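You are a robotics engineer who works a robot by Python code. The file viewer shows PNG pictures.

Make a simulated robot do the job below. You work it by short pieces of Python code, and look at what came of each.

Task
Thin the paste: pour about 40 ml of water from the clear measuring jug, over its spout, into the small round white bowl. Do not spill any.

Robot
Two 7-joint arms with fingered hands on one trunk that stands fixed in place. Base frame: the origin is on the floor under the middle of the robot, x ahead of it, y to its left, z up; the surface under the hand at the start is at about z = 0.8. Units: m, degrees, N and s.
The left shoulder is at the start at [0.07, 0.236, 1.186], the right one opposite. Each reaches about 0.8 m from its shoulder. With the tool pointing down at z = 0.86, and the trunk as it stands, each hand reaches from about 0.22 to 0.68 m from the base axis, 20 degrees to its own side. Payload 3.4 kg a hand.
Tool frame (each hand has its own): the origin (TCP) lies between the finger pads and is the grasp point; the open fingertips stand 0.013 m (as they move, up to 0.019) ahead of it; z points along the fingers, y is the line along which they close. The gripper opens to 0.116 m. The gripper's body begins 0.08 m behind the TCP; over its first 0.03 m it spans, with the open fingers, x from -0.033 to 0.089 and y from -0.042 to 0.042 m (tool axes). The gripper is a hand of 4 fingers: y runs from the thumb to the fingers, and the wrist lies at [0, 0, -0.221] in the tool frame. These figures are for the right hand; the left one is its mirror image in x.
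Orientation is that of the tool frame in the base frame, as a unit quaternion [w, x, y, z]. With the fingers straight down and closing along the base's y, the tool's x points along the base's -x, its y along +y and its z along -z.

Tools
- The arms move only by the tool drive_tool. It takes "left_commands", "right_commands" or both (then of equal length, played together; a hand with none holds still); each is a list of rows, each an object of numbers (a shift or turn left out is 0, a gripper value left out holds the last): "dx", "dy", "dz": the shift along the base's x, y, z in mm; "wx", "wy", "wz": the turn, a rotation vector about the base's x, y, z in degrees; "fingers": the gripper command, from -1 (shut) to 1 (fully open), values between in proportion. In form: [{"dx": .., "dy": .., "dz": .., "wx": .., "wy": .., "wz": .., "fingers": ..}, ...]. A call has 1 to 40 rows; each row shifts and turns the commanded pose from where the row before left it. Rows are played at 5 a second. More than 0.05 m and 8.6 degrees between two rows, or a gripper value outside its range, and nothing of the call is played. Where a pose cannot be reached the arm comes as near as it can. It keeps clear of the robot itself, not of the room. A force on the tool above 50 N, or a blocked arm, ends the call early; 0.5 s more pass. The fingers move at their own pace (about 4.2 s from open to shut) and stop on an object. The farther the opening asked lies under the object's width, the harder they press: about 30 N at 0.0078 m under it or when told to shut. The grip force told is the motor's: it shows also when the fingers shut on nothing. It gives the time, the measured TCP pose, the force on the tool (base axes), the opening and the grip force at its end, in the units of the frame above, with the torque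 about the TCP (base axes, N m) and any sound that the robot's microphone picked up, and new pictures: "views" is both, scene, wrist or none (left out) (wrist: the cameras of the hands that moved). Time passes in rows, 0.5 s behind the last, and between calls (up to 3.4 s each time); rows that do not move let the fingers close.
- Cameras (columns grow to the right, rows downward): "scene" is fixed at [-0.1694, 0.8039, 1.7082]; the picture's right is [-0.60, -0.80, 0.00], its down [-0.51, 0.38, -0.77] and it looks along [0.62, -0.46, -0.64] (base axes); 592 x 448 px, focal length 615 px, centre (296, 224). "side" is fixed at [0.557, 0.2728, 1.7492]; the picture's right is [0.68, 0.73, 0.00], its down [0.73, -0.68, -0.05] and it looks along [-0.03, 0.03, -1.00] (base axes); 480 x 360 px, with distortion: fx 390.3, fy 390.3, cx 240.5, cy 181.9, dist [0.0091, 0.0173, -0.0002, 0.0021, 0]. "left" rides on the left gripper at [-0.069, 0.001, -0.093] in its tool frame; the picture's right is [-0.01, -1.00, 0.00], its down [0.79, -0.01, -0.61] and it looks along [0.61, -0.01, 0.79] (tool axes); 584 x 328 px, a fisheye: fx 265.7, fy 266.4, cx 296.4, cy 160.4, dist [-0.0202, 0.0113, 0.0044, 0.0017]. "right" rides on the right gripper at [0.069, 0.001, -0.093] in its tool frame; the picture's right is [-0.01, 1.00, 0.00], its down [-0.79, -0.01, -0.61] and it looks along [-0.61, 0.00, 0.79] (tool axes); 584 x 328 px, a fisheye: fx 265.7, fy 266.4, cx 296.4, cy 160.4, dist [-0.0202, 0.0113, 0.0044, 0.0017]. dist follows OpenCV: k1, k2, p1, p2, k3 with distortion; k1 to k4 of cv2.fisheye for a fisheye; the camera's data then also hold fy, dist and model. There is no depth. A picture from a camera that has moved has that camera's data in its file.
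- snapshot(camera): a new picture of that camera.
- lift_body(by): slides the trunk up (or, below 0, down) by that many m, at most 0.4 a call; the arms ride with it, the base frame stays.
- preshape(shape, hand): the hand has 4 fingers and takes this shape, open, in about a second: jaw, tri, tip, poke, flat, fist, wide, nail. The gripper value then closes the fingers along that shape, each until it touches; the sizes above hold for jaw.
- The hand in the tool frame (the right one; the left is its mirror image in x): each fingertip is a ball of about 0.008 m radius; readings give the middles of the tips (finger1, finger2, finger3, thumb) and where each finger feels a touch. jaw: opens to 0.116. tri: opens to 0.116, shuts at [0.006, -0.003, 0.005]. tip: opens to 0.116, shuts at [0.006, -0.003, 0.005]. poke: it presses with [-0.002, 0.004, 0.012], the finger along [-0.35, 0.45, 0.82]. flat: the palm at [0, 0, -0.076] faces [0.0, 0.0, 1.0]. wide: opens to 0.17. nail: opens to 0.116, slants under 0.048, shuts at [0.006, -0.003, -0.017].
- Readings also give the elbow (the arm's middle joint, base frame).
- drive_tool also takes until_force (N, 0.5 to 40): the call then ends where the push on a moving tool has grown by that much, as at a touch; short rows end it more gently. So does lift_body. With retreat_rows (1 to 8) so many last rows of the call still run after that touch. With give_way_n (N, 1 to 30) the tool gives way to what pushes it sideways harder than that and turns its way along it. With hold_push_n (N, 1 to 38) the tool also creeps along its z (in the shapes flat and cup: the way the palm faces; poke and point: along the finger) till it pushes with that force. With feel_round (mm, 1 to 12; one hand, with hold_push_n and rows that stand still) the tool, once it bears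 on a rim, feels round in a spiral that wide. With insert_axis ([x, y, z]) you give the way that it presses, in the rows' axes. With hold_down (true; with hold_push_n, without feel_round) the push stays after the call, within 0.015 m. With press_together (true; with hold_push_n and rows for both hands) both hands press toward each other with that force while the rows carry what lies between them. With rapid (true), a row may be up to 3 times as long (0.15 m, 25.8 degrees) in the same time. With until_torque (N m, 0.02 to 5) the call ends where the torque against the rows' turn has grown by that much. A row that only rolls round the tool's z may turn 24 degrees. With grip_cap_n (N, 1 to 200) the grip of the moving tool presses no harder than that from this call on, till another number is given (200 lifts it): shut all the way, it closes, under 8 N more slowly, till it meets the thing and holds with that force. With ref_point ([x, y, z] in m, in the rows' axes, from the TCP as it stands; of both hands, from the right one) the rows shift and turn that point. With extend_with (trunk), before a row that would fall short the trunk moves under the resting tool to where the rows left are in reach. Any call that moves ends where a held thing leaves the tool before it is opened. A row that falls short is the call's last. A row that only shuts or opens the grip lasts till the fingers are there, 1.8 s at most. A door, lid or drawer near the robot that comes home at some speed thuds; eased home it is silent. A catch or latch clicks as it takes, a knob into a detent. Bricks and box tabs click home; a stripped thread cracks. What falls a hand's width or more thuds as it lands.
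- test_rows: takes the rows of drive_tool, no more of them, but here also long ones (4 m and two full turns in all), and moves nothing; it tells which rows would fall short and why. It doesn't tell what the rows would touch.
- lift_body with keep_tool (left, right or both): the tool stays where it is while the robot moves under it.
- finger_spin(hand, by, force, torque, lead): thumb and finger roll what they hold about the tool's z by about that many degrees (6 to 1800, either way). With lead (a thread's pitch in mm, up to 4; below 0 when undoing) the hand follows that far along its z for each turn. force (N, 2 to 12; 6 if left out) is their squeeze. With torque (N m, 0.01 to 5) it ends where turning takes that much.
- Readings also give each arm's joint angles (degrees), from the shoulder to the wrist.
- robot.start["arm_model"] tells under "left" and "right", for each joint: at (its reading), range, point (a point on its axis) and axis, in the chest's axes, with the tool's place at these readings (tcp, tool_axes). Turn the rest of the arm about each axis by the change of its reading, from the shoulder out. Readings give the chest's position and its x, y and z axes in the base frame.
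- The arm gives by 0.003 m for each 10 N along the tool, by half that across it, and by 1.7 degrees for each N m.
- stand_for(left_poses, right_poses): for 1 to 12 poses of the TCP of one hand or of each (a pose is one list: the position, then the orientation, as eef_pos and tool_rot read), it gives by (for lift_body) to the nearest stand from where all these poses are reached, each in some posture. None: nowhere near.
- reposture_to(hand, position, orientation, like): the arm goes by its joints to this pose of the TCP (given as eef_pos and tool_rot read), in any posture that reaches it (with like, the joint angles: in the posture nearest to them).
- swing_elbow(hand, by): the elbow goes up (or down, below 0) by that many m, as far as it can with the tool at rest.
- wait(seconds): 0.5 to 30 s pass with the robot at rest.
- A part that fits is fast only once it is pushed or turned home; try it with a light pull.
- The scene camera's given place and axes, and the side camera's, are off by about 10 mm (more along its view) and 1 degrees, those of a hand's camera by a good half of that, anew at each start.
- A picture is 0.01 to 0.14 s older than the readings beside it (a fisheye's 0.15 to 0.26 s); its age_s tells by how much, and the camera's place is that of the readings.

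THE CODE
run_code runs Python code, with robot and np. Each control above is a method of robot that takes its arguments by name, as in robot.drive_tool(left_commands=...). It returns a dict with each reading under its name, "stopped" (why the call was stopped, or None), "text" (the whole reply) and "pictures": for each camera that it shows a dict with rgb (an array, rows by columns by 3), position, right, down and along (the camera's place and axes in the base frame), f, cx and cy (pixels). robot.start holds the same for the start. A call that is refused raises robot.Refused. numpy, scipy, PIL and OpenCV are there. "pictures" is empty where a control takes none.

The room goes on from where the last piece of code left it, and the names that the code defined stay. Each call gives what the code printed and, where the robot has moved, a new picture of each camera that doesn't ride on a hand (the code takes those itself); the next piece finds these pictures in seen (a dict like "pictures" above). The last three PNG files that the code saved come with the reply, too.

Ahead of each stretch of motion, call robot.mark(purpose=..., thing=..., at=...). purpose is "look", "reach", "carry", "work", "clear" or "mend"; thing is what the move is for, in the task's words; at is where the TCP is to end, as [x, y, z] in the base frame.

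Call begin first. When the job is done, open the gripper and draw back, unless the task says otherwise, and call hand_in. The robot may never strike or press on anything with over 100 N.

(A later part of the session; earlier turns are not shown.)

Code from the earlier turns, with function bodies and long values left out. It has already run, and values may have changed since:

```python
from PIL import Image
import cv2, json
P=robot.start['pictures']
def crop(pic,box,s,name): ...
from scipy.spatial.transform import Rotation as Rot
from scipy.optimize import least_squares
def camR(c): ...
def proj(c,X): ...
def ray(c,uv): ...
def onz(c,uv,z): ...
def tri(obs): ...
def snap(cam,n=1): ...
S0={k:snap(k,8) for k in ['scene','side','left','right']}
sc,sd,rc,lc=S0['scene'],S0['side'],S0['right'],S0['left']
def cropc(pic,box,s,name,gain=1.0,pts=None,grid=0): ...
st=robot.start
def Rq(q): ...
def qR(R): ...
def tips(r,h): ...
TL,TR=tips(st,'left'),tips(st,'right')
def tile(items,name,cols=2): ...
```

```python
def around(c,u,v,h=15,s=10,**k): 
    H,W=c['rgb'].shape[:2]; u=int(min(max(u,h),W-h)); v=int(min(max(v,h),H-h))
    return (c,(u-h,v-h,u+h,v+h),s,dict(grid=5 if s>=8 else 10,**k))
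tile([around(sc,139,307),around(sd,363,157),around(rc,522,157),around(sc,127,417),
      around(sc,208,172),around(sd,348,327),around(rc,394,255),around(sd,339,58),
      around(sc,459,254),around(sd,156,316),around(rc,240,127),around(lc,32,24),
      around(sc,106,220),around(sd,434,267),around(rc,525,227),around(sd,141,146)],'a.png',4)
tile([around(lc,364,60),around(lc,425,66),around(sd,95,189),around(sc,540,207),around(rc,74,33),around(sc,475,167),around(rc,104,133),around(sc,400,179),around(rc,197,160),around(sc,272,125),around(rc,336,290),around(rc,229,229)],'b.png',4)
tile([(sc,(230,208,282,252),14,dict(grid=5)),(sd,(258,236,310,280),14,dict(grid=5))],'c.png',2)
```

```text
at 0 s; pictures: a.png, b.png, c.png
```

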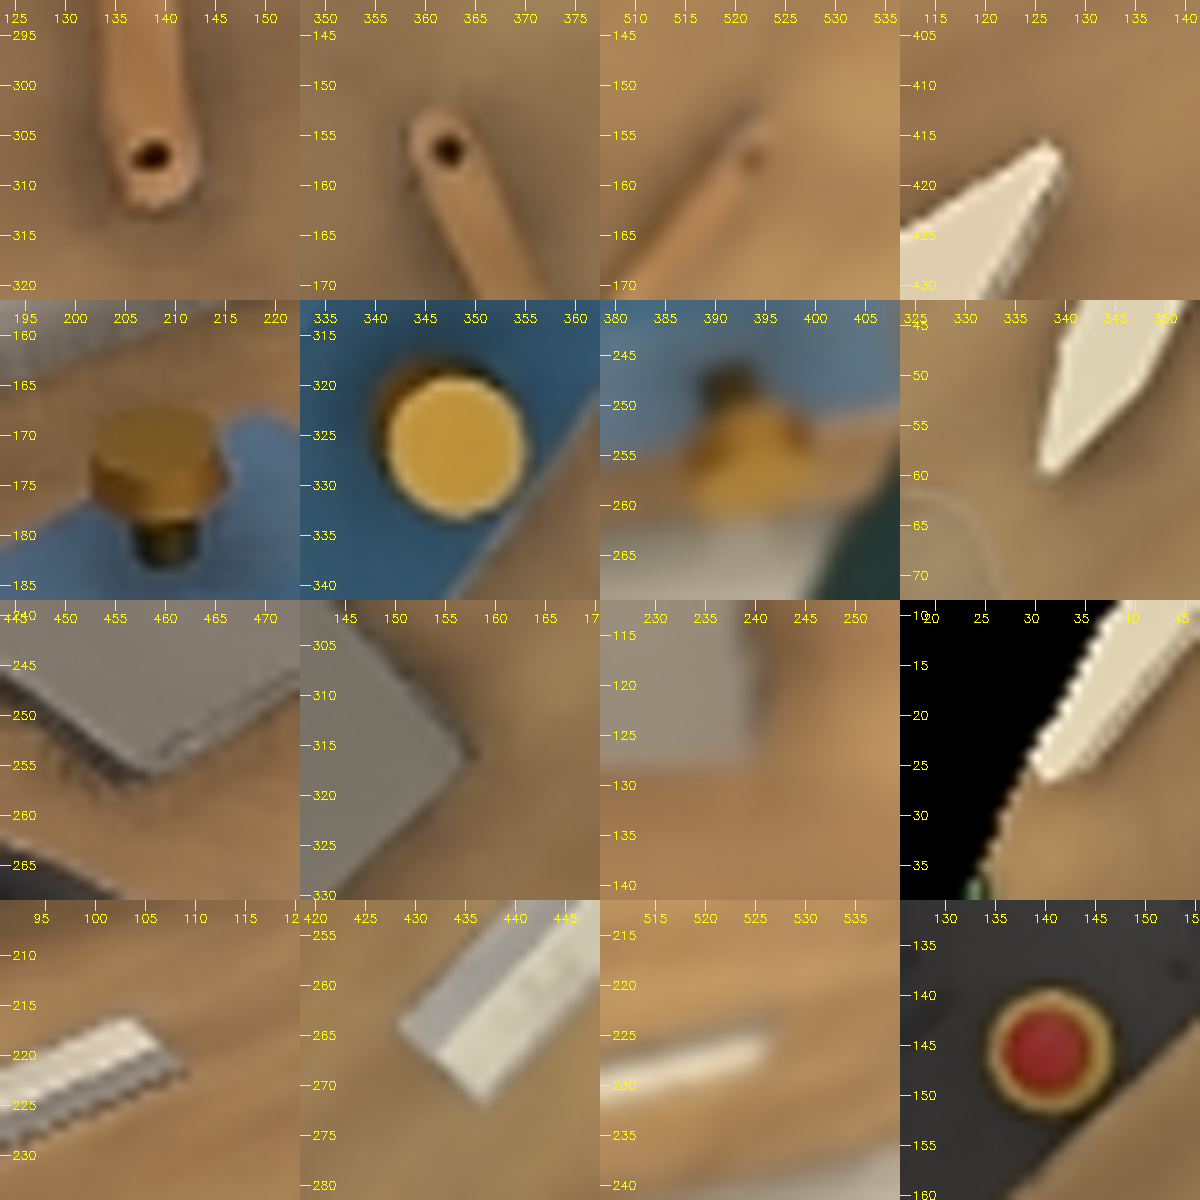

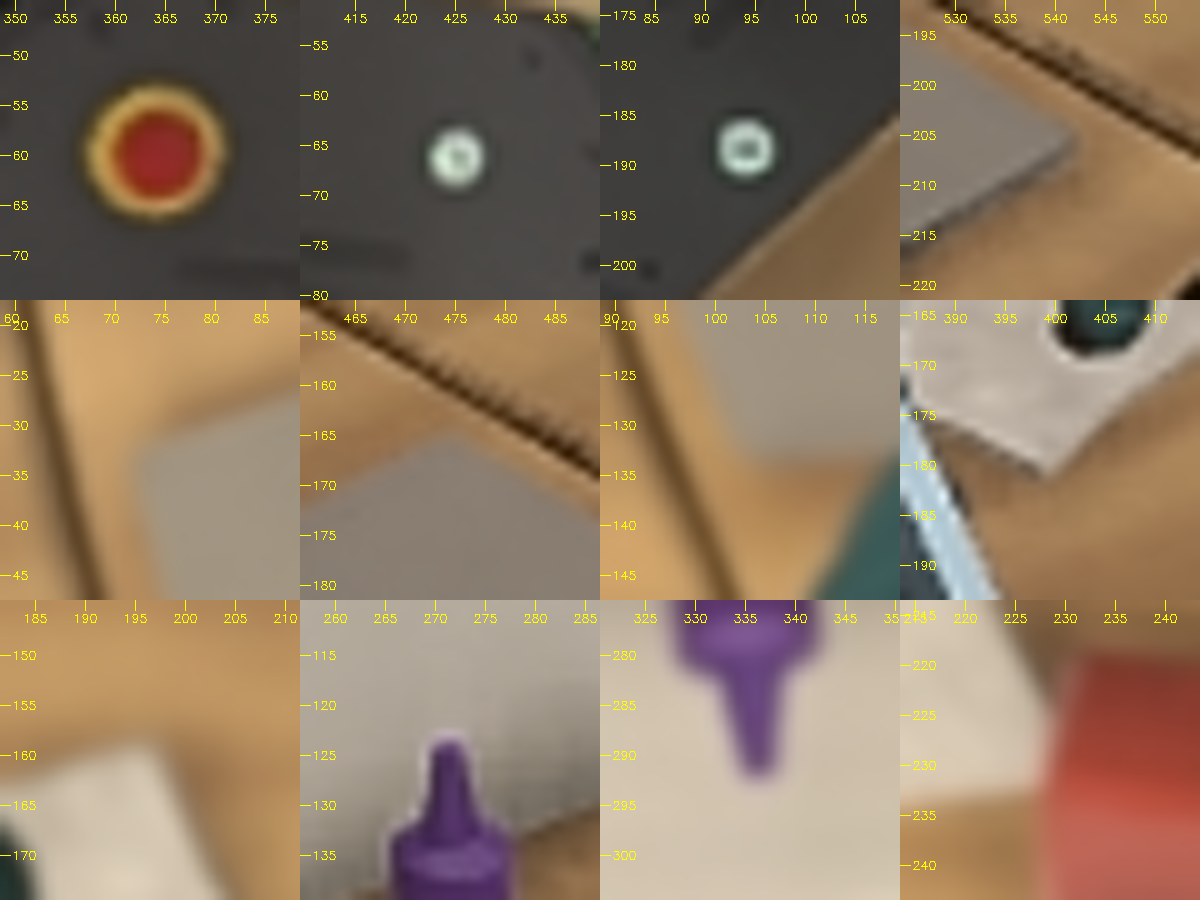

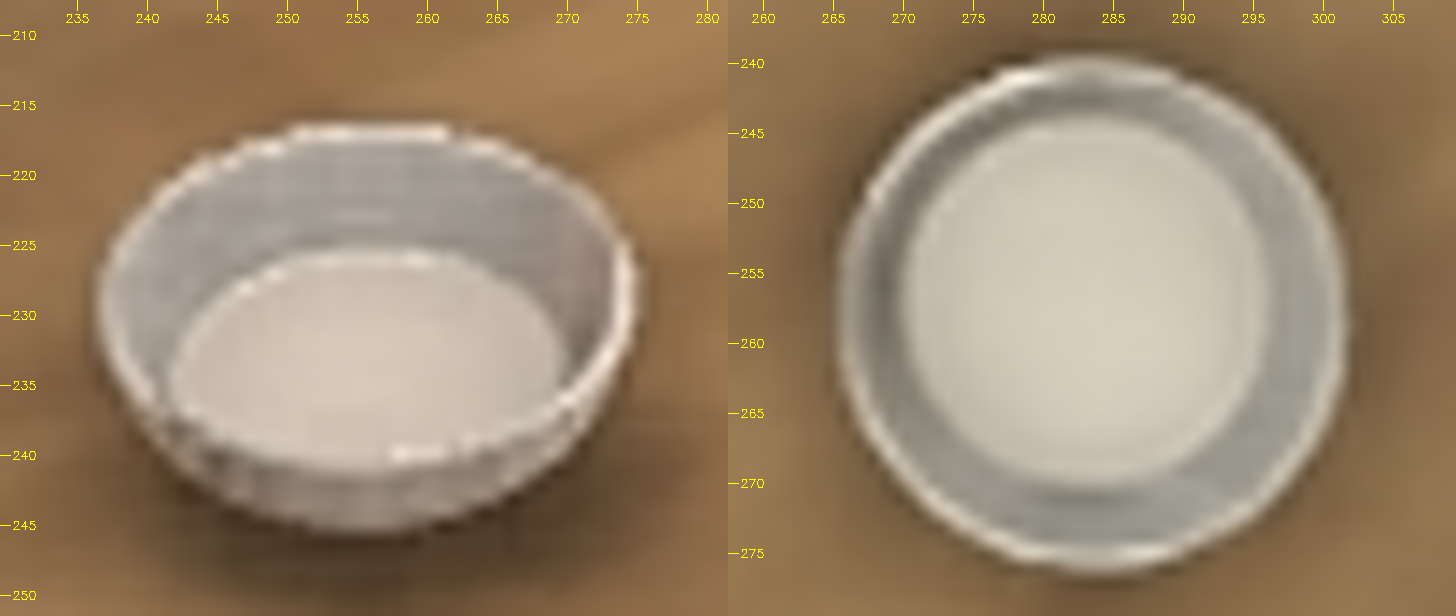

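```python
def adj(c,x):
    # x: shift (camera axes) and rotation vector (camera axes)
    R=camR(c); R2=Rot.from_rotvec(x[3:6]).as_matrix()@R
    u,s,vt=np.linalg.svd(R2); R2=u@vt
    d=dict(c); d['position']=np.array(c['position'])+x[:3]@R; d['right'],d['down'],d['along']=R2; return d
known=[('scene',TL[0],(297,301.3),1),('scene',TL[1],(312.3,316.8),1),('scene',TR[0],(404.5,164.3),1),('scene',TR[1],(390.3,155.3),1),('scene',TR[2],(440.5,133),1),('scene',TR[3],(455,141),1),
('side',TL[0],(220,51),1),('side',TL[2],(152.6,85.3),1),('side',TL[3],(166.8,100.2),1),('side',TR[0],(126,226.5),1),('side',TR[1],(140.6,242.6),1),
('left',TL[0],(157,109),3),('left',TL[1],(174.5,172.5),3),('left',TL[2],(423,174),3),('left',TL[3],(443,112),3),
('right',TR[0],(440.5,114),3),('right',TR[1],(421.5,177.5),3),('right',TR[2],(171,177),3),('right',TR[3],(152,113.5),3)]
lm={'brush':dict(scene=(138.6,307.1),side=(362.3,156.5),right=(521.6,157.2)),
'folder':dict(scene=(127,416),side=(338.2,59.8)),
'knob':dict(scene=(208.1,170.6),side=(348.1,326.2),right=(393.8,258.2)),
'b1':dict(side=(157.7,316.2),right=(239.5,128)),
'r1':dict(scene=(103.6,216),side=(436.9,272.2)),
'r2':dict(scene=(109,220.8),side=(428.2,263.9),right=(528.3,222.7)),
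'estop':dict(side=(140.5,145.6),left=(364,59.7)),'led':dict(side=(94,188.3),left=(425.1,66.2)),
'b2':dict(scene=(542,205.3),right=(71.8,32.8)),'b3':dict(scene=(474.7,165),right=(103.3,133.8)),'paper':dict(scene=(399.3,180.8),right=(197,158.2)),
'glue':dict(scene=(271.2,124.3),right=(336.2,291.8)),'bowl':dict(scene=(255.6,228.5),side=(283.6,257.9))}
names=['scene','side','left','right']; L=list(lm)
X0=np.array([tri([(S0[k],v) for k,v in lm[n].items()])[0] for n in L])
def res(x):
    C={k:adj(S0[k],x[6*i:6*i+6]) for i,k in enumerate(names)}; X=x[25:].reshape(-1,3); r=[]
    for i,k in enumerate(names):
        s=1 if i<2 else .55
        r+=list(x[6*i:6*i+3]/(np.array([.006,.006,.009])*s))+list(x[6*i+3:6*i+6]/(.01*s))
    for k,Pt,uv,s in known: r+=list((proj(C[k],Pt)[0]-uv)/s)
    for n,Pt in zip(L,X):
        for k,uv in lm[n].items(): r+=list((proj(C[k],Pt)[0]-uv)/.4)
    for n,h,s in [('b1',.003,.001),('b2',.003,.001),('b3',.003,.001),('paper',.001,.001),('r1',.002,.002),('r2',.002,.002),('folder',.005,.003)]:
        r.append((X[L.index(n),2]-x[24]-h)/s)
    r.append((x[24]-.8)/.01)
    return np.array(r)
s=least_squares(res,np.r_[np.zeros(24),.8,X0.ravel()],x_scale=.01)
cov=np.linalg.inv(s.jac.T@s.jac); sig=np.sqrt(np.diag(cov))
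print(s.cost,len(s.fun)); print(s.x[:24].reshape(4,6)); print('table',s.x[24],sig[24])
for n,Pt,e in zip(L,s.x[25:].reshape(-1,3),sig[25:].reshape(-1,3)): print(n,Pt,e)
CAL={k:s.x[6*i:6*i+6] for i,k in enumerate(names)}; ZT=s.x[24]; LM=dict(zip(L,s.x[25:].reshape(-1,3)))
sc,sd,lc,rc=[adj(S0[k],CAL[k]) for k in names]
def circ(c,r,z,n=90,a0=0,a1=360): a=np.radians(np.linspace(a0,a1,n)); return np.c_[c[0]+r*np.cos(a),c[1]+r*np.sin(a),np.full(n,z)]
def fitc(obs,x0):
    def f(x): return np.concatenate([np.linalg.norm(onz(c,uv,x[2])[:,:2]-x[:2],axis=1)-x[3] for c,uv in obs])
    s=least_squares(f,x0); return s.x,np.abs(s.fun).max()
def px(pts,box,s): return np.array(pts,float)/s+np.array(box[:2])-.5
A=lambda p:px(p,(145,280),9); B=lambda p:px(p,(270,55),11); Cc=lambda p:px(p,(514,45),10)
rimS=A([(93,320),(130,237),(247,139),(365,94),(470,85),(570,104),(640,135),(715,215),(738,290),(720,390),(660,465),(560,530),(450,564),(360,573)])
rimD=B([(127,380),(145,295),(225,168),(285,124),(742,435),(735,490),(690,578),(615,645),(450,700),(370,690),(175,550)])
print('rim',fitc([(sc,rimS),(sd,rimD)],[.48,.53,.94,.057]))
wS=A([(208,690),(250,580),(350,497),(480,465),(600,483),(690,550),(727,650),(700,750),(620,830),(520,872),(420,881),(320,862),(240,800)])
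wD=B([(360,280),(470,303),(560,385),(600,510),(570,640),(140,435),(220,325)])
wR=Cc([(490,175),(570,205),(607,320),(570,470),(490,595),(390,660),(310,600),(295,480),(330,330),(410,220)])
print('water',fitc([(sc,wS),(sd,wD)],[.48,.53,.84,.05]),fitc([(sc,wS),(sd,wD),(rc,wR)],[.48,.53,.84,.05]))
bS=A([(255,890),(300,950),(380,992),(470,1003),(560,985),(640,940),(700,875)]); bD=B([(125,560),(160,665),(260,738),(340,760),(420,745)]); bR=Cc([(360,108),(280,140),(205,235),(168,370),(180,480)])
print('bottom in',fitc([(sc,bS),(sd,bD),(rc,bR)],[.48,.53,.8,.05]))
D1=lambda p:px(p,(230,208),14); D2=lambda p:px(np.array(p)-[728,0],(258,236),14)
print('bowl rim',fitc([(sc,D1([(103,305),(165,195),(260,145),(370,131),(480,143),(580,195),(626,280),(570,400),(480,443),(400,455),(160,400)])),(sd,D2([(845,310),(880,195),(1015,77),(1150,72),(1280,150),(1340,310),(1290,462),(1200,538),(1100,560),(980,535),(880,440)]))],[.72,.25,.83,.04]))
print('paste',fitc([(sc,D1([(168,380),(195,322),(270,268),(365,251),(460,263),(535,305),(567,365)])),(sd,D2([(903,300),(955,170),(1085,117),(1215,170),(1270,300),(1215,432),(1085,484),(955,430)]))],[.72,.25,.81,.03]))
for n,a,b in [('spout',A([(103,540)])[0],B([(665,92)])[0]),('hroot1',A([(615,160)])[0],B([(295,660)])[0]),('hroot2',A([(690,222)])[0],B([(228,605)])[0])]:
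    print(n,tri([(sc,a),(sd,b)]))
print('hend',tri([(sc,A([(825,445)])[0]),(sd,B([(100,875)])[0]),(rc,Cc([(125,425)])[0])]))
print('hbend',tri([(sc,A([(790,125)])[0]),(sd,B([(135,795)])[0])]))
print('edge',onz(sd,[(160,140),(60,231),(300,9)],ZT))
```

```text
5893.934914666829 128
[[-0.0112  0.0016  0.0141 -0.0035 -0.0171  0.0102]
 [ 0.0315 -0.0355  0.0014  0.0412  0.0552  0.0137]
 [-0.0028  0.0016  0.0004  0.0114  0.0025 -0.003 ]
 [ 0.0112  0.0066  0.021  -0.0199  0.0742 -0.0334]]
table 0.8251906926300282 0.002074570410165766
brush [0.6954 0.532  0.7843] [0.0019 0.0018 0.0023]
folder [0.4599 0.6601 0.8113] [0.0016 0.0019 0.0022]
knob [0.9316 0.2259 0.8513] [0.0024 0.0015 0.0024]
b1 [ 0.613  -0.0793  0.8246] [0.0014 0.0014 0.0022]
r1 [0.9721 0.4808 0.8179] [0.0029 0.002  0.0026]
r2 [0.8919 0.5005 0.8645] [0.0024 0.0019 0.0022]
estop [-0.0297 -0.0201 -0.2887] [0.0286 0.0198 0.0976]
led [ 0.0393 -0.2771 -0.0422] [0.0141 0.0183 0.0456]
b2 [ 0.3929 -0.3504  0.8285] [0.0015 0.0029 0.0021]
b3 [ 0.5936 -0.3569  0.8291] [0.002  0.0032 0.0023]
paper [ 0.6642 -0.1655  0.8239] [0.0019 0.0019 0.0023]
glue [0.8939 0.0661 0.949 ] [0.0027 0.0014 0.0021]
bowl [0.7134 0.2396 0.8329] [0.0018 0.0013 0.0025]
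rim (array([0.4763, 0.5214, 0.9499, 0.0575]), np.float64(0.003042475897574566))
water (array([0.4769, 0.519 , 0.8491, 0.0492]), np.float64(0.004391056815832482)) (array([0.501 , 0.5112, 0.8239, 0.0546]), np.float64(0.034813657258556265))
bottom in (array([0.4996, 0.5175, 0.7852, 0.0495]), np.float64(0.029185635465132774))
bowl rim (array([0.7133, 0.2396, 0.8334, 0.0409]), np.float64(0.0020558216699304993))
paste (array([0.7142, 0.2388, 0.8151, 0.0312]), np.float64(0.00180936827651643))
spout (array([0.4645, 0.5891, 0.9473]), [array([1.5, 0.1]), array([ 1.1, -0.3])])
hroot1 (array([0.4953, 0.4692, 0.9419]), [array([0.8, 0. ]), array([ 0.6, -0.1])])
hroot2 (array([0.4778, 0.466 , 0.9383]), [array([-0.4, -0. ]), array([-0.3,  0. ])])
hend (array([0.5144, 0.421 , 0.8185]), [array([-1.4, -2.7]), array([4. , 9.3]), array([  6. , -14.2])])
hbend (array([0.4931, 0.4321, 0.9306]), [array([0.9, 0. ]), array([ 0.7, -0.1])])
edge [[ 0.3105  0.2099  0.8252]
 [ 0.3079 -0.12    0.8252]
 [ 0.3084  0.6619  0.8252]]
at 0 s; pictures: none, as the robot has not moved
```

```python
for n in L: print(n,list(lm[n]),tri([(S0[k],v) for k,v in lm[n].items()]))
for n in L:
    print(n,[(k,onz(S0[k],v,.805)[0]) for k,v in lm[n].items()])
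print({a:b for a,b in S0['right'].items() if a not in('rgb','rgbf')})
```

```text
brush ['scene', 'side', 'right'] (array([0.6819, 0.5559, 0.8094]), [array([-1.1, -0.5]), array([-0.6,  0.8]), array([ 0.4, -0.8])])
folder ['scene', 'side'] (array([0.4697, 0.679 , 0.8071]), [array([-1. , -0.1]), array([-0.7,  0.1])])
knob ['scene', 'side', 'right'] (array([0.9205, 0.2504, 0.8769]), [array([-1.2, -0.6]), array([-1.6,  1.7]), array([ 1.4, -1.2])])
b1 ['side', 'right'] (array([ 0.6257, -0.0677,  0.8001]), [array([-1.3,  1.8]), array([ 2.7, -1. ])])
r1 ['scene', 'side'] (array([0.9999, 0.4937, 0.8047]), [array([-1.3, -0.4]), array([-1.4,  0. ])])
r2 ['scene', 'side', 'right'] (array([0.8429, 0.5151, 0.9296]), [array([  2.3, -10.4]), array([ -8.8, -43.4]), array([-23. ,  19.2])])
estop ['side', 'left'] (array([0.1589, 0.14  , 0.3225]), [array([-0.3, -0.3]), array([-0. , -0.5])])
led ['side', 'left'] (array([ 0.1514, -0.097 ,  0.2956]), [array([-0.3, -0.2]), array([ 0. , -0.4])])
b2 ['scene', 'right'] (array([ 0.4101, -0.372 ,  0.7998]), [array([ 0.7, -0.5]), array([ 1. , -0.1])])
b3 ['scene', 'right'] (array([ 0.6335, -0.3907,  0.7858]), [array([-0.2,  0.1]), array([-0.3, -0.1])])
paper ['scene', 'right'] (array([ 0.6895, -0.1658,  0.7999]), [array([-0.3, -0.3]), array([-0.2, -0.5])])
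glue ['scene', 'right'] (array([0.8698, 0.0971, 0.9735]), [array([-0. , -1.1]), array([ 0.3, -1.2])])
bowl ['scene', 'side'] (array([0.7229, 0.2509, 0.8293]), [array([-1.4, -0.1]), array([-1.4,  0.1])])
brush [('scene', array([0.6835, 0.5535, 0.805 ])), ('side', array([0.6821, 0.5597, 0.805 ])), ('right', array([0.6875, 0.5619, 0.805 ]))]
folder [('scene', array([0.4699, 0.6775, 0.805 ])), ('side', array([0.4703, 0.6813, 0.805 ]))]
knob [('scene', array([1.0106, 0.2014, 0.805 ])), ('side', array([0.95  , 0.2541, 0.805 ])), ('right', array([1.047 , 0.3001, 0.805 ]))]
b1 [('side', array([ 0.6243, -0.0608,  0.805 ])), ('right', array([ 0.6247, -0.0714,  0.805 ]))]
r1 [('scene', array([0.9962, 0.492 , 0.805 ])), ('side', array([1.0019, 0.4962, 0.805 ]))]
r2 [('scene', array([0.972 , 0.4892, 0.805 ])), ('side', array([0.9741, 0.4949, 0.805 ])), ('right', array([0.964 , 0.8092, 0.805 ]))]
estop [('side', array([0.2947, 0.185 , 0.805 ])), ('left', array([0.2879, 0.2685, 0.805 ]))]
led [('side', array([0.2944, 0.0327, 0.805 ])), ('left', array([0.288 , 0.1766, 0.805 ]))]
b2 [('scene', array([ 0.4065, -0.3623,  0.805 ])), ('right', array([ 0.4096, -0.3692,  0.805 ]))]
b3 [('scene', array([ 0.6165, -0.3666,  0.805 ])), ('right', array([ 0.6227, -0.3697,  0.805 ]))]
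paper [('scene', array([ 0.6834, -0.1601,  0.805 ])), ('right', array([ 0.6869, -0.1632,  0.805 ]))]
glue [('scene', array([ 1.1031, -0.0617,  0.805 ])), ('right', array([1.2515, 0.1536, 0.805 ]))]
bowl [('scene', array([0.7453, 0.2331, 0.805 ])), ('side', array([0.7293, 0.253 , 0.805 ]))]
{'position': array([0.4048, 0.0264, 1.1846]), 'right': array([ 0.0081,  1.    , -0.0016]), 'down': array([ 0.7961, -0.0055,  0.6052]), 'along': array([ 0.6052, -0.0062, -0.7961]), 'f': 265.7, 'cx': 296.4, 'cy': 160.4, 'fy': 266.4, 'dist': array([-0.0202,  0.0113,  0.0044,  0.0017]), 'model': 'fisheye', 'age_s': 0.209, 't': None}
at 0 s; pictures: none, as the robot has not moved
```

```python
del lm['r2']['right']
X0=np.array([tri([(S0[k],v) for k,v in lm[n].items()])[0] for n in L])
s=least_squares(res,np.r_[np.zeros(24),.8,X0.ravel()],x_scale=.01)
cov=np.linalg.inv(s.jac.T@s.jac); sig=np.sqrt(np.diag(cov))
print(s.cost,len(s.fun)); print(s.x[:24].reshape(4,6)); print('table',s.x[24],sig[24])
for n,Pt,e in zip(L,s.x[25:].reshape(-1,3),sig[25:].reshape(-1,3)): print(n,Pt,e)
CAL={k:s.x[6*i:6*i+6] for i,k in enumerate(names)}; ZT=s.x[24]; LM=dict(zip(L,s.x[25:].reshape(-1,3)))
sc,sd,lc,rc=[adj(S0[k],CAL[k]) for k in names]
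print('rim',fitc([(sc,rimS),(sd,rimD)],[.48,.53,.94,.057]))
print('water',fitc([(sc,wS),(sd,wD)],[.48,.53,.84,.05]),fitc([(sc,wS),(sd,wD),(rc,wR)],[.48,.53,.84,.05]))
print('bottom in',fitc([(sc,bS),(sd,bD),(rc,bR)],[.48,.53,.8,.05]))
brS=D1([(103,305),(165,195),(260,145),(370,131),(480,143),(580,195),(626,280),(570,400),(480,443),(400,455),(160,400)]); brD=D2([(845,310),(880,195),(1015,77),(1150,72),(1280,150),(1340,310),(1290,462),(1200,538),(1100,560),(980,535),(880,440)])
print('bowl rim',fitc([(sc,brS),(sd,brD)],[.72,.25,.83,.04]))
print('paste',fitc([(sc,D1([(168,380),(195,322),(270,268),(365,251),(460,263),(535,305),(567,365)])),(sd,D2([(903,300),(955,170),(1085,117),(1215,170),(1270,300),(1215,432),(1085,484),(955,430)]))],[.72,.25,.81,.03]))
for n,a,b in [('spout',A([(103,540)])[0],B([(665,92)])[0]),('hroot1',A([(615,160)])[0],B([(295,660)])[0]),('hroot2',A([(690,222)])[0],B([(228,605)])[0])]:
    print(n,tri([(sc,a),(sd,b)]))
print('hend',tri([(sc,A([(825,445)])[0]),(sd,B([(100,875)])[0]),(rc,Cc([(125,425)])[0])]))
print('hend',tri([(sc,A([(825,445)])[0]),(sd,B([(100,875)])[0])]))
print('hbend',tri([(sc,A([(790,125)])[0]),(sd,B([(135,795)])[0])]))
print('edge',onz(sd,[(160,140),(60,231),(300,9)],ZT))
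```

```text
10.850306982863215 126
[[ 0.0063 -0.002   0.0008 -0.0013  0.0054  0.0019]
 [-0.0016  0.0021 -0.0083  0.0022  0.004  -0.0007]
 [-0.0029  0.0028  0.0003 -0.0012  0.0012  0.0005]
 [-0.0007  0.0003  0.0023  0.0003 -0.002   0.0026]]
table 0.8033224941963877 0.002336394212392994
brush [0.6824 0.5532 0.8099] [0.0018 0.0019 0.0023]
folder [0.4698 0.6756 0.8082] [0.0016 0.0021 0.0023]
knob [0.9229 0.2481 0.8773] [0.0024 0.0015 0.0024]
b1 [ 0.6247 -0.0706  0.8065] [0.0016 0.0014 0.0024]
r1 [1.0051 0.4909 0.8035] [0.0031 0.0022 0.0028]
r2 [0.9766 0.489  0.8056] [0.003  0.0022 0.0027]
estop [0.1343 0.1224 0.2427] [0.0103 0.0059 0.0349]
led [ 0.1335 -0.1228  0.2411] [0.0078 0.0089 0.0248]
b2 [ 0.4128 -0.3659  0.8063] [0.0016 0.003  0.0024]
b3 [ 0.6237 -0.3675  0.8063] [0.0022 0.0032 0.0025]
paper [ 0.6892 -0.1626  0.8046] [0.0021 0.002  0.0025]
glue [0.8727 0.0974 0.9738] [0.0025 0.0014 0.002 ]
bowl [0.7259 0.2463 0.8294] [0.0018 0.0014 0.0025]
rim (array([0.4874, 0.5287, 0.9446, 0.0593]), np.float64(0.0012465094679394023))
water (array([0.4871, 0.5298, 0.8452, 0.051 ]), np.float64(0.0014363480731281464)) (array([0.4876, 0.5296, 0.8444, 0.0512]), np.float64(0.0021261162249035237))
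bottom in (array([0.4867, 0.531 , 0.7997, 0.0456]), np.float64(0.0028847637241087992))
bowl rim (array([0.7257, 0.2463, 0.8301, 0.0413]), np.float64(0.0011807485863687059))
paste (array([0.7266, 0.2465, 0.8121, 0.0315]), np.float64(0.000521197959692063))
spout (array([0.4747, 0.5991, 0.945 ]), [array([-0.8, -0.1]), array([-0.6,  0.1])])
hroot1 (array([0.506 , 0.4755, 0.9376]), [array([-0., -0.]), array([-0.,  0.])])
hroot2 (array([0.4879, 0.4725, 0.9343]), [array([-1.3, -0.1]), array([-1. ,  0.2])])
hend (array([0.5049, 0.4385, 0.8333]), [array([-0.9, -0.9]), array([0. , 0.1]), array([-0.2, -1.4])])
hend (array([0.504 , 0.4383, 0.8316]), [array([-0.5, -0. ]), array([-0.4,  0.1])])
hbend (array([0.5035, 0.4379, 0.926 ]), [array([0.3, 0. ]), array([ 0.2, -0. ])])
edge [[ 0.3139  0.2214  0.8033]
 [ 0.3112 -0.1075  0.8033]
 [ 0.3119  0.6969  0.8033]]
at 0 s; pictures: none, as the robot has not moved
```

```python
from scipy.optimize import brentq
def volume(th,r0=.048,r1=.058,w0=.003,H=.143,ul=.070,head=0):
    w=np.linspace(w0,H,600); r=r0+(r1-r0)*(w-w0)/(H-w0); t=np.radians(th)
    u=ul+((w-H)*np.cos(t)-head)/np.sin(t); d=np.clip(u/r,-1,1)
    return np.trapezoid(r*r*(np.arccos(d)-d*np.sqrt(1-d*d)),w)*1e6
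for th in range(56,76,2): print(th,round(volume(th)),round(volume(th,ul=.058)))
def toolR(az,pitch):
    a=np.radians(az); R0=Rot.from_matrix(np.array([[0,0,-1],[0,1,0],[1,0,0]]).T)
    return Rot.from_euler('z',az,degrees=True)*Rot.from_euler('y',pitch,degrees=True)*R0
print(qR(toolR(0,90)))
def rows_from(p0,R0,poses,fing=None):
    rows=[]; p=np.array(p0,float); R=R0
    for i,(q,Q) in enumerate(poses):
        d=(np.array(q)-p)*1000; w=(Q*R.inv()).as_rotvec(degrees=True)
        r=dict(zip(['dx','dy','dz','wx','wy','wz'],[round(float(v),3) for v in np.r_[d,w]]))
        if fing is not None: r['fingers']=float(fing[i] if np.ndim(fing) else fing)
        rows.append(r); p=np.array(q); R=Q
    return rows
def mj(n): t=np.arange(1,n+1)/n; return t*t*(3-2*t)
def mj5(n): t=np.arange(1,n+1)/n; return t**3*(10-15*t+6*t*t)
def rmax(rows): return max(np.linalg.norm([r['dx'],r['dy'],r['dz']]) for r in rows),max(np.linalg.norm([r['wx'],r['wy'],r['wz']]) for r in rows)
def bez(Ps,t):
    Ps=[np.array(p,float) for p in Ps]
    while len(Ps)>1: Ps=[a*(1-t)+b*t for a,b in zip(Ps[:-1],Ps[1:])]
    return Ps[0]
JC=np.array([.4873,.5295]); AZ=100.3; dirv=lambda a:np.array([np.cos(np.radians(a)),np.sin(np.radians(a)),0])
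G=np.array([.504,.438,.888]); PRE=G-.05*dirv(AZ)+[0,0,.012]
p0=np.array(st['left_eef_pos']); R0=Rq(st['left_tool_rot'])
poses=[(bez([p0,[.42,.33,1.04],PRE-.04*dirv(AZ)+[0,0,.05],PRE],t),toolR(AZ*t,90*(1-t))) for t in mj(25)]
rows=rows_from(p0,R0,poses); print(rmax(rows))
print(robot.test_rows(left_commands=rows_from(p0,R0,poses+[(G,toolR(AZ,0))]))['text'])
BC=np.array([.7259,.2463,.830])
lipT=np.array([-(0.9445-G[2]),0,.164])
for az in (0,20,35,50,60,75):
    ps=[(G+[0,0,.05],toolR(AZ,0))]
    for th,h in ((20,.14),(40,.08),(55,.04),(64,.025),(72,.02)):
        R=toolR(az,th); ps.append((BC-.012*dirv(az)+[0,0,h]-R.apply(lipT),R))
    print(az,[round(np.linalg.norm(p+R.apply([0,0,-.221])-[.07,.236,1.186]),3) for p,R in ps])
    print(robot.test_rows(left_commands=rows_from(p0,R0,poses+[(G,toolR(AZ,0))]+ps))['text'])
```

```text
56 327 461
58 283 416
60 242 372
62 203 330
64 167 289
66 134 251
68 104 214
70 77 179
72 53 147
74 33 116
[1.1102230246251568e-16, 0.0, 1.0, 0.0]
(np.float64(18.09515156057003), np.float64(8.07915373043489))
every row is in reach
left fingertips at the last pose, as now bent (base frame): [[0.437, 0.43, 0.908], [0.437, 0.43, 0.87], [0.567, 0.453, 0.87], [0.567, 0.453, 0.908]]
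0 [np.float64(0.535), np.float64(0.297), np.float64(0.321), np.float64(0.378), np.float64(0.425), np.float64(0.471)]
left hand would fall short: row 28, 29 (row 28: joint 3, 5 at its end (1 is at the shoulder); short by 0.061 m and 32.0 degrees; another posture of the arm reaches the last pose; with extend_with the robot looks for a place from which the rows are in reach)
left fingertips at the last pose, as now bent (base frame): [[0.628, 0.311, 0.99], [0.592, 0.311, 0.979], [0.592, 0.179, 0.979], [0.628, 0.179, 0.99]]
20 [np.float64(0.535), np.float64(0.341), np.float64(0.357), np.float64(0.404), np.float64(0.444), np.float64(0.485)]
every row is in reach
left fingertips at the last pose, as now bent (base frame): [[0.611, 0.274, 0.99], [0.577, 0.261, 0.979], [0.623, 0.137, 0.979], [0.656, 0.15, 0.99]]
35 [np.float64(0.535), np.float64(0.42), np.float64(0.425), np.float64(0.454), np.float64(0.482), np.float64(0.514)]
left hand would fall short: row 28, 29, 30, 31, 32 (row 28: the arm would meet the other arm; short by 0.115 m and 25.0 degrees; another posture of the arm reaches the last pose; with extend_with the robot looks for a place from which the rows are in reach)
left fingertips at the last pose, as now bent (base frame): [[0.608, 0.243, 0.99], [0.578, 0.223, 0.979], [0.654, 0.114, 0.979], [0.684, 0.135, 0.99]]
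50 [np.float64(0.535), np.float64(0.516), np.float64(0.508), np.float64(0.519), np.float64(0.534), np.float64(0.553)]
left hand would fall short: row 28, 29, 30, 31, 32 (row 28: the arm would meet the other arm; short by 0.185 m and 28.0 degrees; another posture of the arm reaches the last pose; with extend_with the robot looks for a place from which the rows are in reach)
left fingertips at the last pose, as now bent (base frame): [[0.612, 0.213, 0.99], [0.589, 0.185, 0.979], [0.69, 0.1, 0.979], [0.713, 0.128, 0.99]]
60 [np.float64(0.535), np.float64(0.582), np.float64(0.567), np.float64(0.567), np.float64(0.573), np.float64(0.583)]
left hand would fall short: row 28, 29, 30, 31, 32 (row 28: the arm would meet the other arm; short by 0.212 m and 25.0 degrees; no clear posture reaches the last pose from here; it does with the tool turned by [-7.0, -12.0, -5.0] degrees about the base axes; with extend_with the robot looks for a place from which the rows are in reach)
left fingertips at the last pose, as now bent (base frame): [[0.619, 0.194, 0.99], [0.601, 0.163, 0.979], [0.715, 0.097, 0.979], [0.734, 0.128, 0.99]]
75 [np.float64(0.535), np.float64(0.68), np.float64(0.656), np.float64(0.64), np.float64(0.633), np.float64(0.631)]
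left hand would fall short: row 28, 29, 30, 31, 32 (row 28: the arm would meet the other arm; short by 0.238 m and 19.0 degrees; no clear posture reaches the last pose from here; it does with the tool turned by [-7.0, -28.0, -9.0] degrees about the base axes; with extend_with the robot looks for a place from which the rows are in reach)
left fingertips at the last pose, as now bent (base frame): [[0.636, 0.168, 0.99], [0.627, 0.134, 0.979], [0.754, 0.099, 0.979], [0.764, 0.134, 0.99]]
at 0 s; pictures: scene, side
```

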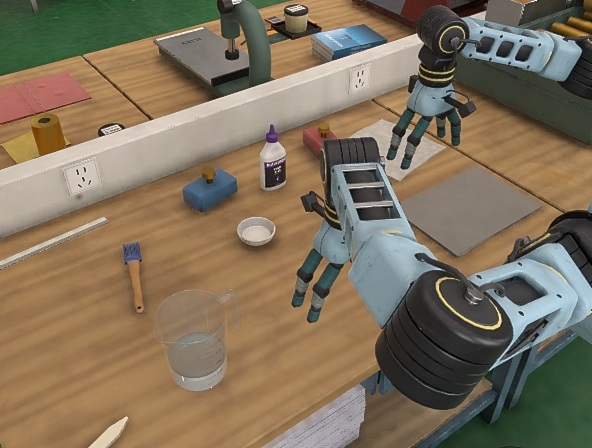

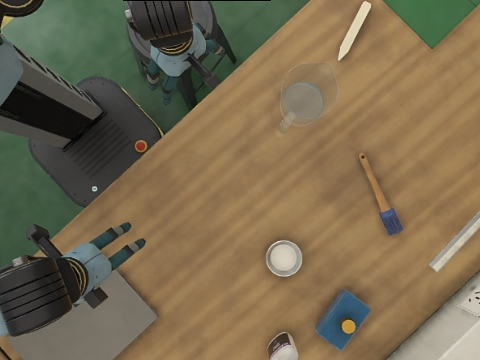

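```python
G=np.array([.504,.438,.894]); PRE=G-.045*dirv(AZ)+[0,0,.010]
def appr(ts): return [(bez([p0,[.42,.33,1.04],PRE-.03*dirv(AZ)+[0,0,.04],PRE],t),toolR(AZ*t,90*(1-t))) for t in ts]
lipT=np.array([-(0.9445-G[2]),0,.164]); cenT=np.array([G[2]-.802,0,.093]); heelT=cenT+[0,0,.05]
def carry(az,ts,thE=48):
    # path of the jug's front bottom edge
    RE=toolR(az,thE); pE=BC-.014*dirv(az)+[0,0,.07]-RE.apply(lipT); hE=pE+RE.apply(heelT)
    h0=G+[0,0,.04]+toolR(AZ,0).apply(heelT); out=[]
    for t in ts:
        R=toolR(AZ+(az-AZ)*(1-(1-t)**1.5),thE*max(0,(t-.4)/.6)**1.5)
        h=bez([h0,[.62,.55,.86],[.68,.38,.86],hE],1-(1-t)**1.5); out.append((h-R.apply(heelT),R))
    return out,hE
for az in (0,5,10,15):
    c,hE=carry(az,np.arange(1,17)/16)
    ps=appr(np.arange(1,11)/10)+[(G,toolR(AZ,0)),(G+[0,0,.04],toolR(AZ,0))]+c
    for th,h in ((54,.05),(58,.04),(64,.03)):
        R=toolR(az,th); ps.append((BC-.012*dirv(az)+[0,0,h]-R.apply(lipT),R))
    print(az,hE,robot.test_rows(left_commands=rows_from(p0,R0,ps,-.7))['text'].split('\n')[0])
    if az==10:
        for p,R in ps: print(p,p+R.apply([0,0,-.221]),p+R.apply(heelT),p+R.apply(lipT))
```

```text
0 [0.592  0.2463 0.8203] left hand would fall short: row 20, 21, 22, 23, 24, 25, 26, 27 (row 20: joint 3, 5 at its end (1 is at the shoulder); short by 0.011 m and 7.0 degrees; another posture of the arm reaches the last pose; with extend_with the robot looks for a place from which the rows are in reach)
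5 [0.5925 0.2346 0.8203] left hand would fall short: row 21, 22, 23, 24, 25 (row 21: joint 3, 5 at its end (1 is at the shoulder); short by 0.009 m and 5.0 degrees; another posture of the arm reaches the last pose; with extend_with the robot looks for a place from which the rows are in reach)
10 [0.594  0.223  0.8203] every row is in reach
[0.3433 0.3525 1.0455] [0.3092 0.3465 1.2638] [0.2758 0.3406 0.8899] [0.4176 0.3656 0.8914]
[0.3743 0.3489 1.0355] [0.3101 0.3255 1.2457] [0.3336 0.334  0.8711] [0.467  0.3828 0.8951]
[0.4035 0.3483 1.0221] [0.3167 0.298  1.219 ] [0.3888 0.3398 0.8529] [0.5069 0.4082 0.8989]
[0.4304 0.3503 1.0061] [0.3311 0.2666 1.1849] [0.4378 0.3565 0.8363] [0.5354 0.4387 0.9031]
[0.4544 0.3545 0.9884] [0.3543 0.2345 1.1447] [0.4775 0.3822 0.8222] [0.5516 0.4709 0.9082]
[0.475  0.3604 0.9699] [0.3861 0.2053 1.0998] [0.5056 0.4139 0.8114] [0.5557 0.5013 0.9143]
[0.4916 0.3677 0.9513] [0.4249 0.1825 1.0517] [0.5206 0.4483 0.8044] [0.5488 0.5268 0.9219]
[0.5037 0.376  0.9336] [0.468  0.1689 1.0019] [0.5219 0.482  0.8019] [0.5327 0.5451 0.9309]
[0.5107 0.3848 0.9175] [0.5117 0.1665 0.9521] [0.5101 0.5116 0.8043] [0.5099 0.5547 0.9418]
[0.512  0.3937 0.904 ] [0.5516 0.1763 0.904 ] [0.4865 0.5344 0.812 ] [0.4827 0.5551 0.9545]
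[0.504 0.438 0.894] [0.5435 0.2206 0.894 ] [0.4784 0.5787 0.802 ] [0.4747 0.5994 0.9445]
[0.504 0.438 0.934] [0.5435 0.2206 0.934 ] [0.4784 0.5787 0.842 ] [0.4747 0.5994 0.9845]
[0.5204 0.4243 0.9385] [0.528  0.2035 0.9385] [0.5155 0.5673 0.8465] [0.5148 0.5883 0.989 ]
[0.5319 0.4078 0.9419] [0.5085 0.1881 0.9419] [0.5471 0.55   0.8499] [0.5493 0.5709 0.9924]
[0.5391 0.3894 0.9442] [0.4861 0.1749 0.9442] [0.5733 0.5283 0.8522] [0.5784 0.5486 0.9947]
[0.5424 0.3699 0.9454] [0.4619 0.1641 0.9454] [0.5944 0.5031 0.8534] [0.6021 0.5227 0.9959]
[0.5424 0.3499 0.9455] [0.4369 0.1558 0.9455] [0.6107 0.4756 0.8535] [0.6207 0.494  0.996 ]
[0.5395 0.33   0.9447] [0.4115 0.1499 0.9447] [0.6223 0.4466 0.8527] [0.6345 0.4638 0.9952]
[0.535  0.3115 0.9448] [0.3874 0.1471 0.9477] [0.6297 0.4171 0.851 ] [0.645  0.4341 0.9932]
[0.531  0.2957 0.9485] [0.3668 0.1483 0.9611] [0.6333 0.3876 0.8485] [0.6549 0.407  0.9895]
[0.5276 0.2815 0.9535] [0.3503 0.1521 0.9795] [0.6335 0.3588 0.8453] [0.6639 0.381  0.9843]
[0.5254 0.2686 0.9593] [0.3389 0.1578 1.0015] [0.6309 0.3314 0.8416] [0.6721 0.3558 0.9775]
[0.5249 0.2568 0.9653] [0.3336 0.1644 1.0259] [0.626  0.3057 0.8376] [0.6794 0.3314 0.9688]
[0.5267 0.246  0.9711] [0.335  0.1713 1.0517] [0.6195 0.2822 0.8333] [0.6862 0.3082 0.9584]
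[0.5312 0.2362 0.9766] [0.3438 0.1777 1.0782] [0.6121 0.2614 0.8292] [0.6924 0.2865 0.9461]
[0.5389 0.2276 0.9813] [0.3607 0.1832 1.1043] [0.6045 0.2439 0.8253] [0.6984 0.2673 0.932 ]
[0.5504 0.2208 0.9851] [0.3862 0.1877 1.1292] [0.5979 0.2304 0.8221] [0.7046 0.2519 0.9164]
[0.5671 0.2183 0.9881] [0.4215 0.1926 1.1523] [0.594  0.223  0.8203] [0.7121 0.2439 0.9   ]
[0.5789 0.2204 0.983 ] [0.451  0.1978 1.1618] [0.5884 0.2221 0.8132] [0.7141 0.2442 0.88  ]
[0.5863 0.2217 0.9823] [0.471  0.2014 1.1697] [0.5841 0.2213 0.8123] [0.7141 0.2442 0.87  ]
[0.5986 0.2239 0.9853] [0.5032 0.207  1.1839] [0.5789 0.2204 0.8164] [0.7141 0.2442 0.86  ]
15 [0.5965 0.2116 0.8203] every row is in reach
at 0 s; pictures: scene, side
```

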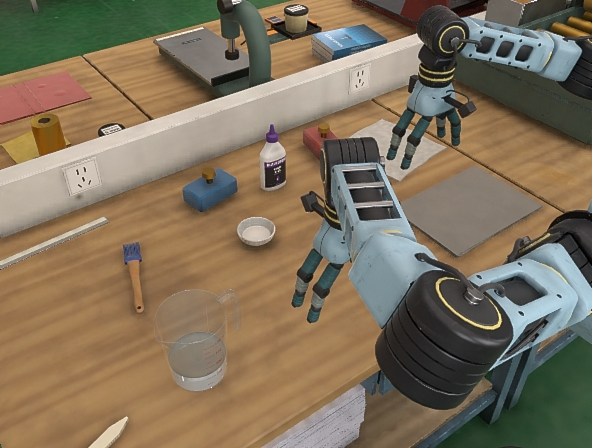

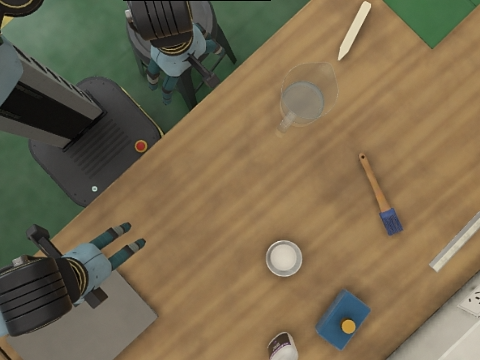

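```python
def show(r,h='left'):
    print('t',r.get('t'),'stopped',r['stopped'])
    for k in ['eef_pos','tool_rot','ft_force','wrist_torque','gripper_width','finger_force','fingertips','joint angles','elbow']: print(' ',k,r.get(h+'_'+k))
    e=(Rq(r[h+'_tool_rot'])*toolR(0,0).inv()).as_euler('ZYX',degrees=True); print('  az,pitch,roll',e)
def appr(ts): return [(bez([p0,[.41,.39,1.03],PRE-.015*dirv(AZ)+[0,0,.04],PRE],t),toolR(AZ*t,90*(1-t))) for t in ts]
rows=rows_from(p0,R0,appr(mj(25)),-.15); print(rmax(rows))
tx=robot.test_rows(left_commands=rows)['text']; print(tx)
if tx.startswith('every row'):
    robot.mark(purpose='reach',thing='clear measuring jug',at=G.tolist())
    r=robot.drive_tool(left_commands=rows,views='both'); print(r['text']); rPre=r
    S1={k:adj(snap(k,4),CAL[k]) for k in ['scene','side','left']}
    model=[circ(JC,.0593,.9446),circ(JC,.051,.845),np.linspace([.5035,.4379,.926],[.5045,.4385,.832],20)]
    cropc(S1['left'],(0,0,584,328),2,'a.png',pts=[proj(S1['left'],m) for m in model],grid=20)
```

```text
(np.float64(18.04450179417542), np.float64(8.07915373043489))
every row is in reach
left fingertips at the last pose, as now bent (base frame): [[0.445, 0.385, 0.924], [0.445, 0.385, 0.886], [0.575, 0.409, 0.886], [0.575, 0.409, 0.924]]
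t: 7.3
left_eef_pos: [0.5103, 0.3927, 0.9054]
left_tool_rot: [0.453, -0.542, 0.454, 0.544]
left_ft_force: [-0.6, 0.5, -0.5]
left_wrist_torque: [-0.04, 0.0, 0.03]
left_gripper_width: 0.0499
left_finger_force: 0.1
left_shape: jaw
left_fingertips: [[-0.0193, 0.0333, 0.004], [0.0186, 0.0323, 0.0051], [0.0186, -0.0326, 0.005], [-0.0192, -0.0328, 0.0041]]
left_joint angles: [77.8, 7.9, -142.5, 43.7, -115.7, 115.4, 50.7]
left_elbow: [0.3334, 0.2534, 1.1056]
right_eef_pos: [0.4735, 0.0246, 1.0894]
right_tool_rot: [-0.001, 0.0, 1.0, -0.001]
right_ft_force: [-1.0, -0.1, -0.5]
right_wrist_torque: [0.01, 0.02, 0.0]
right_gripper_width: 0.1156
right_finger_force: 0.0
right_shape: jaw
right_fingertips: [[0.019, 0.0652, 0.0048], [-0.0199, 0.0669, 0.0049], [-0.0188, -0.0653, 0.005], [0.0194, -0.0665, 0.0049]]
right_joint angles: [96.3, 6.1, -74.9, 74.8, -88.1, 106.8, 159.8]
right_elbow: [0.34, -0.2394, 1.2245]
left joints allow a turn about the tool's z of: [220.0, -120.0]
trunk travel left (down, up): [-0.693, 0.247]
chest position: [0.0044, 0.0004, 1.1877]
chest axes: [[1.0, 0.0, -0.0034], [0.0, 1.0, -0.0005], [0.0034, 0.0005, 1.0]]
at 7 s; pictures: scene, side, a.png
```

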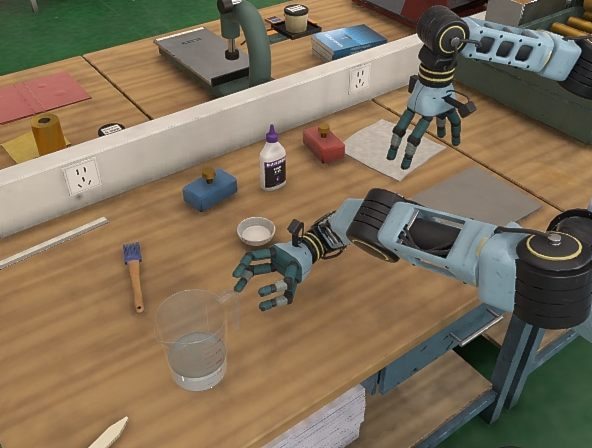

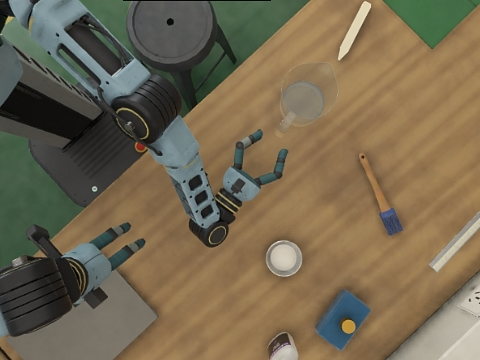

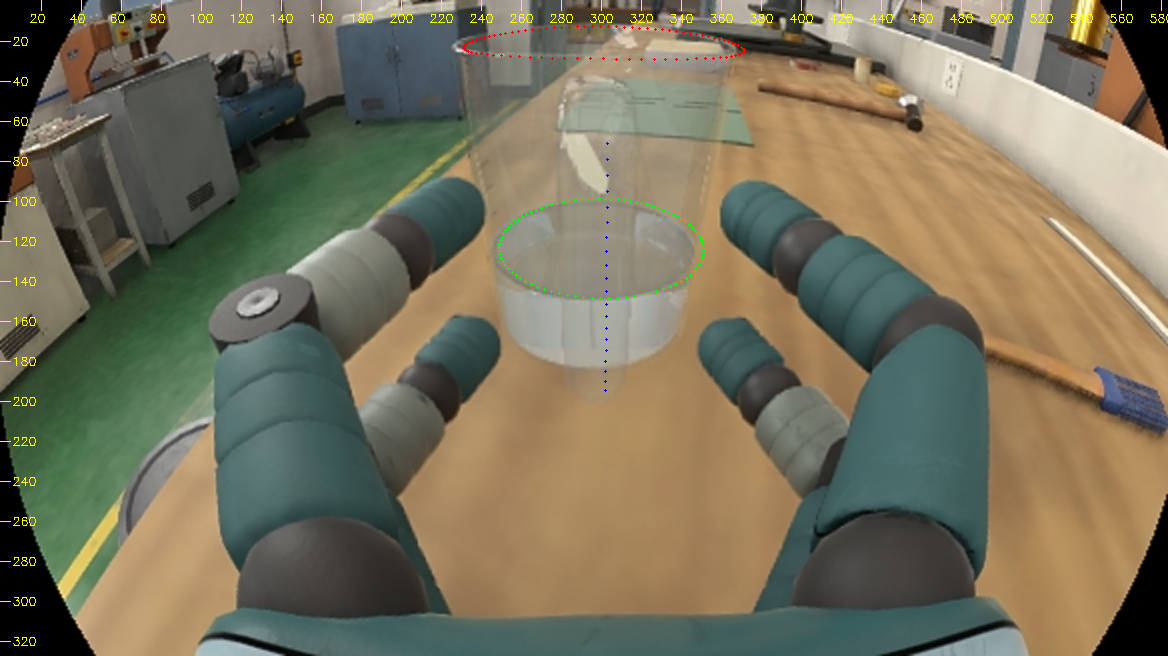

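```python
TL1=tips(rPre,'left'); print(TL1)
for k in S1: print(k,proj(S1[k],TL1))
cropc(S1['left'],(210,0,390,215),6,'a.png',2.2,grid=10)
cropc(S1['side'],(230,100,310,185),12,'b.png',2,grid=5,pts=[proj(S1['side'],TL1)])
cropc(S1['scene'],(205,245,300,340),11,'c.png',2,grid=5,pts=[proj(S1['scene'],TL1)])
print(proj(S1['left'],[LM['folder']]))
```

```text
[[0.4769 0.3907 0.9248]
 [0.4776 0.392  0.8869]
 [0.5414 0.4034 0.8867]
 [0.5419 0.4026 0.9245]]
scene [[263.3495 291.0865]
 [263.3004 305.891 ]
 [238.9223 288.3381]
 [237.9253 273.3964]]
side [[257.3935 132.854 ]
 [257.3541 135.5364]
 [280.6472 152.7435]
 [282.2447 151.0985]]
left [[223.0807 105.8804]
 [236.3871 173.4382]
 [364.7745 174.3718]
 [378.7867 107.5187]]
[[304.7711  95.6441]]
at 7 s; pictures: a.png, b.png, c.png
```

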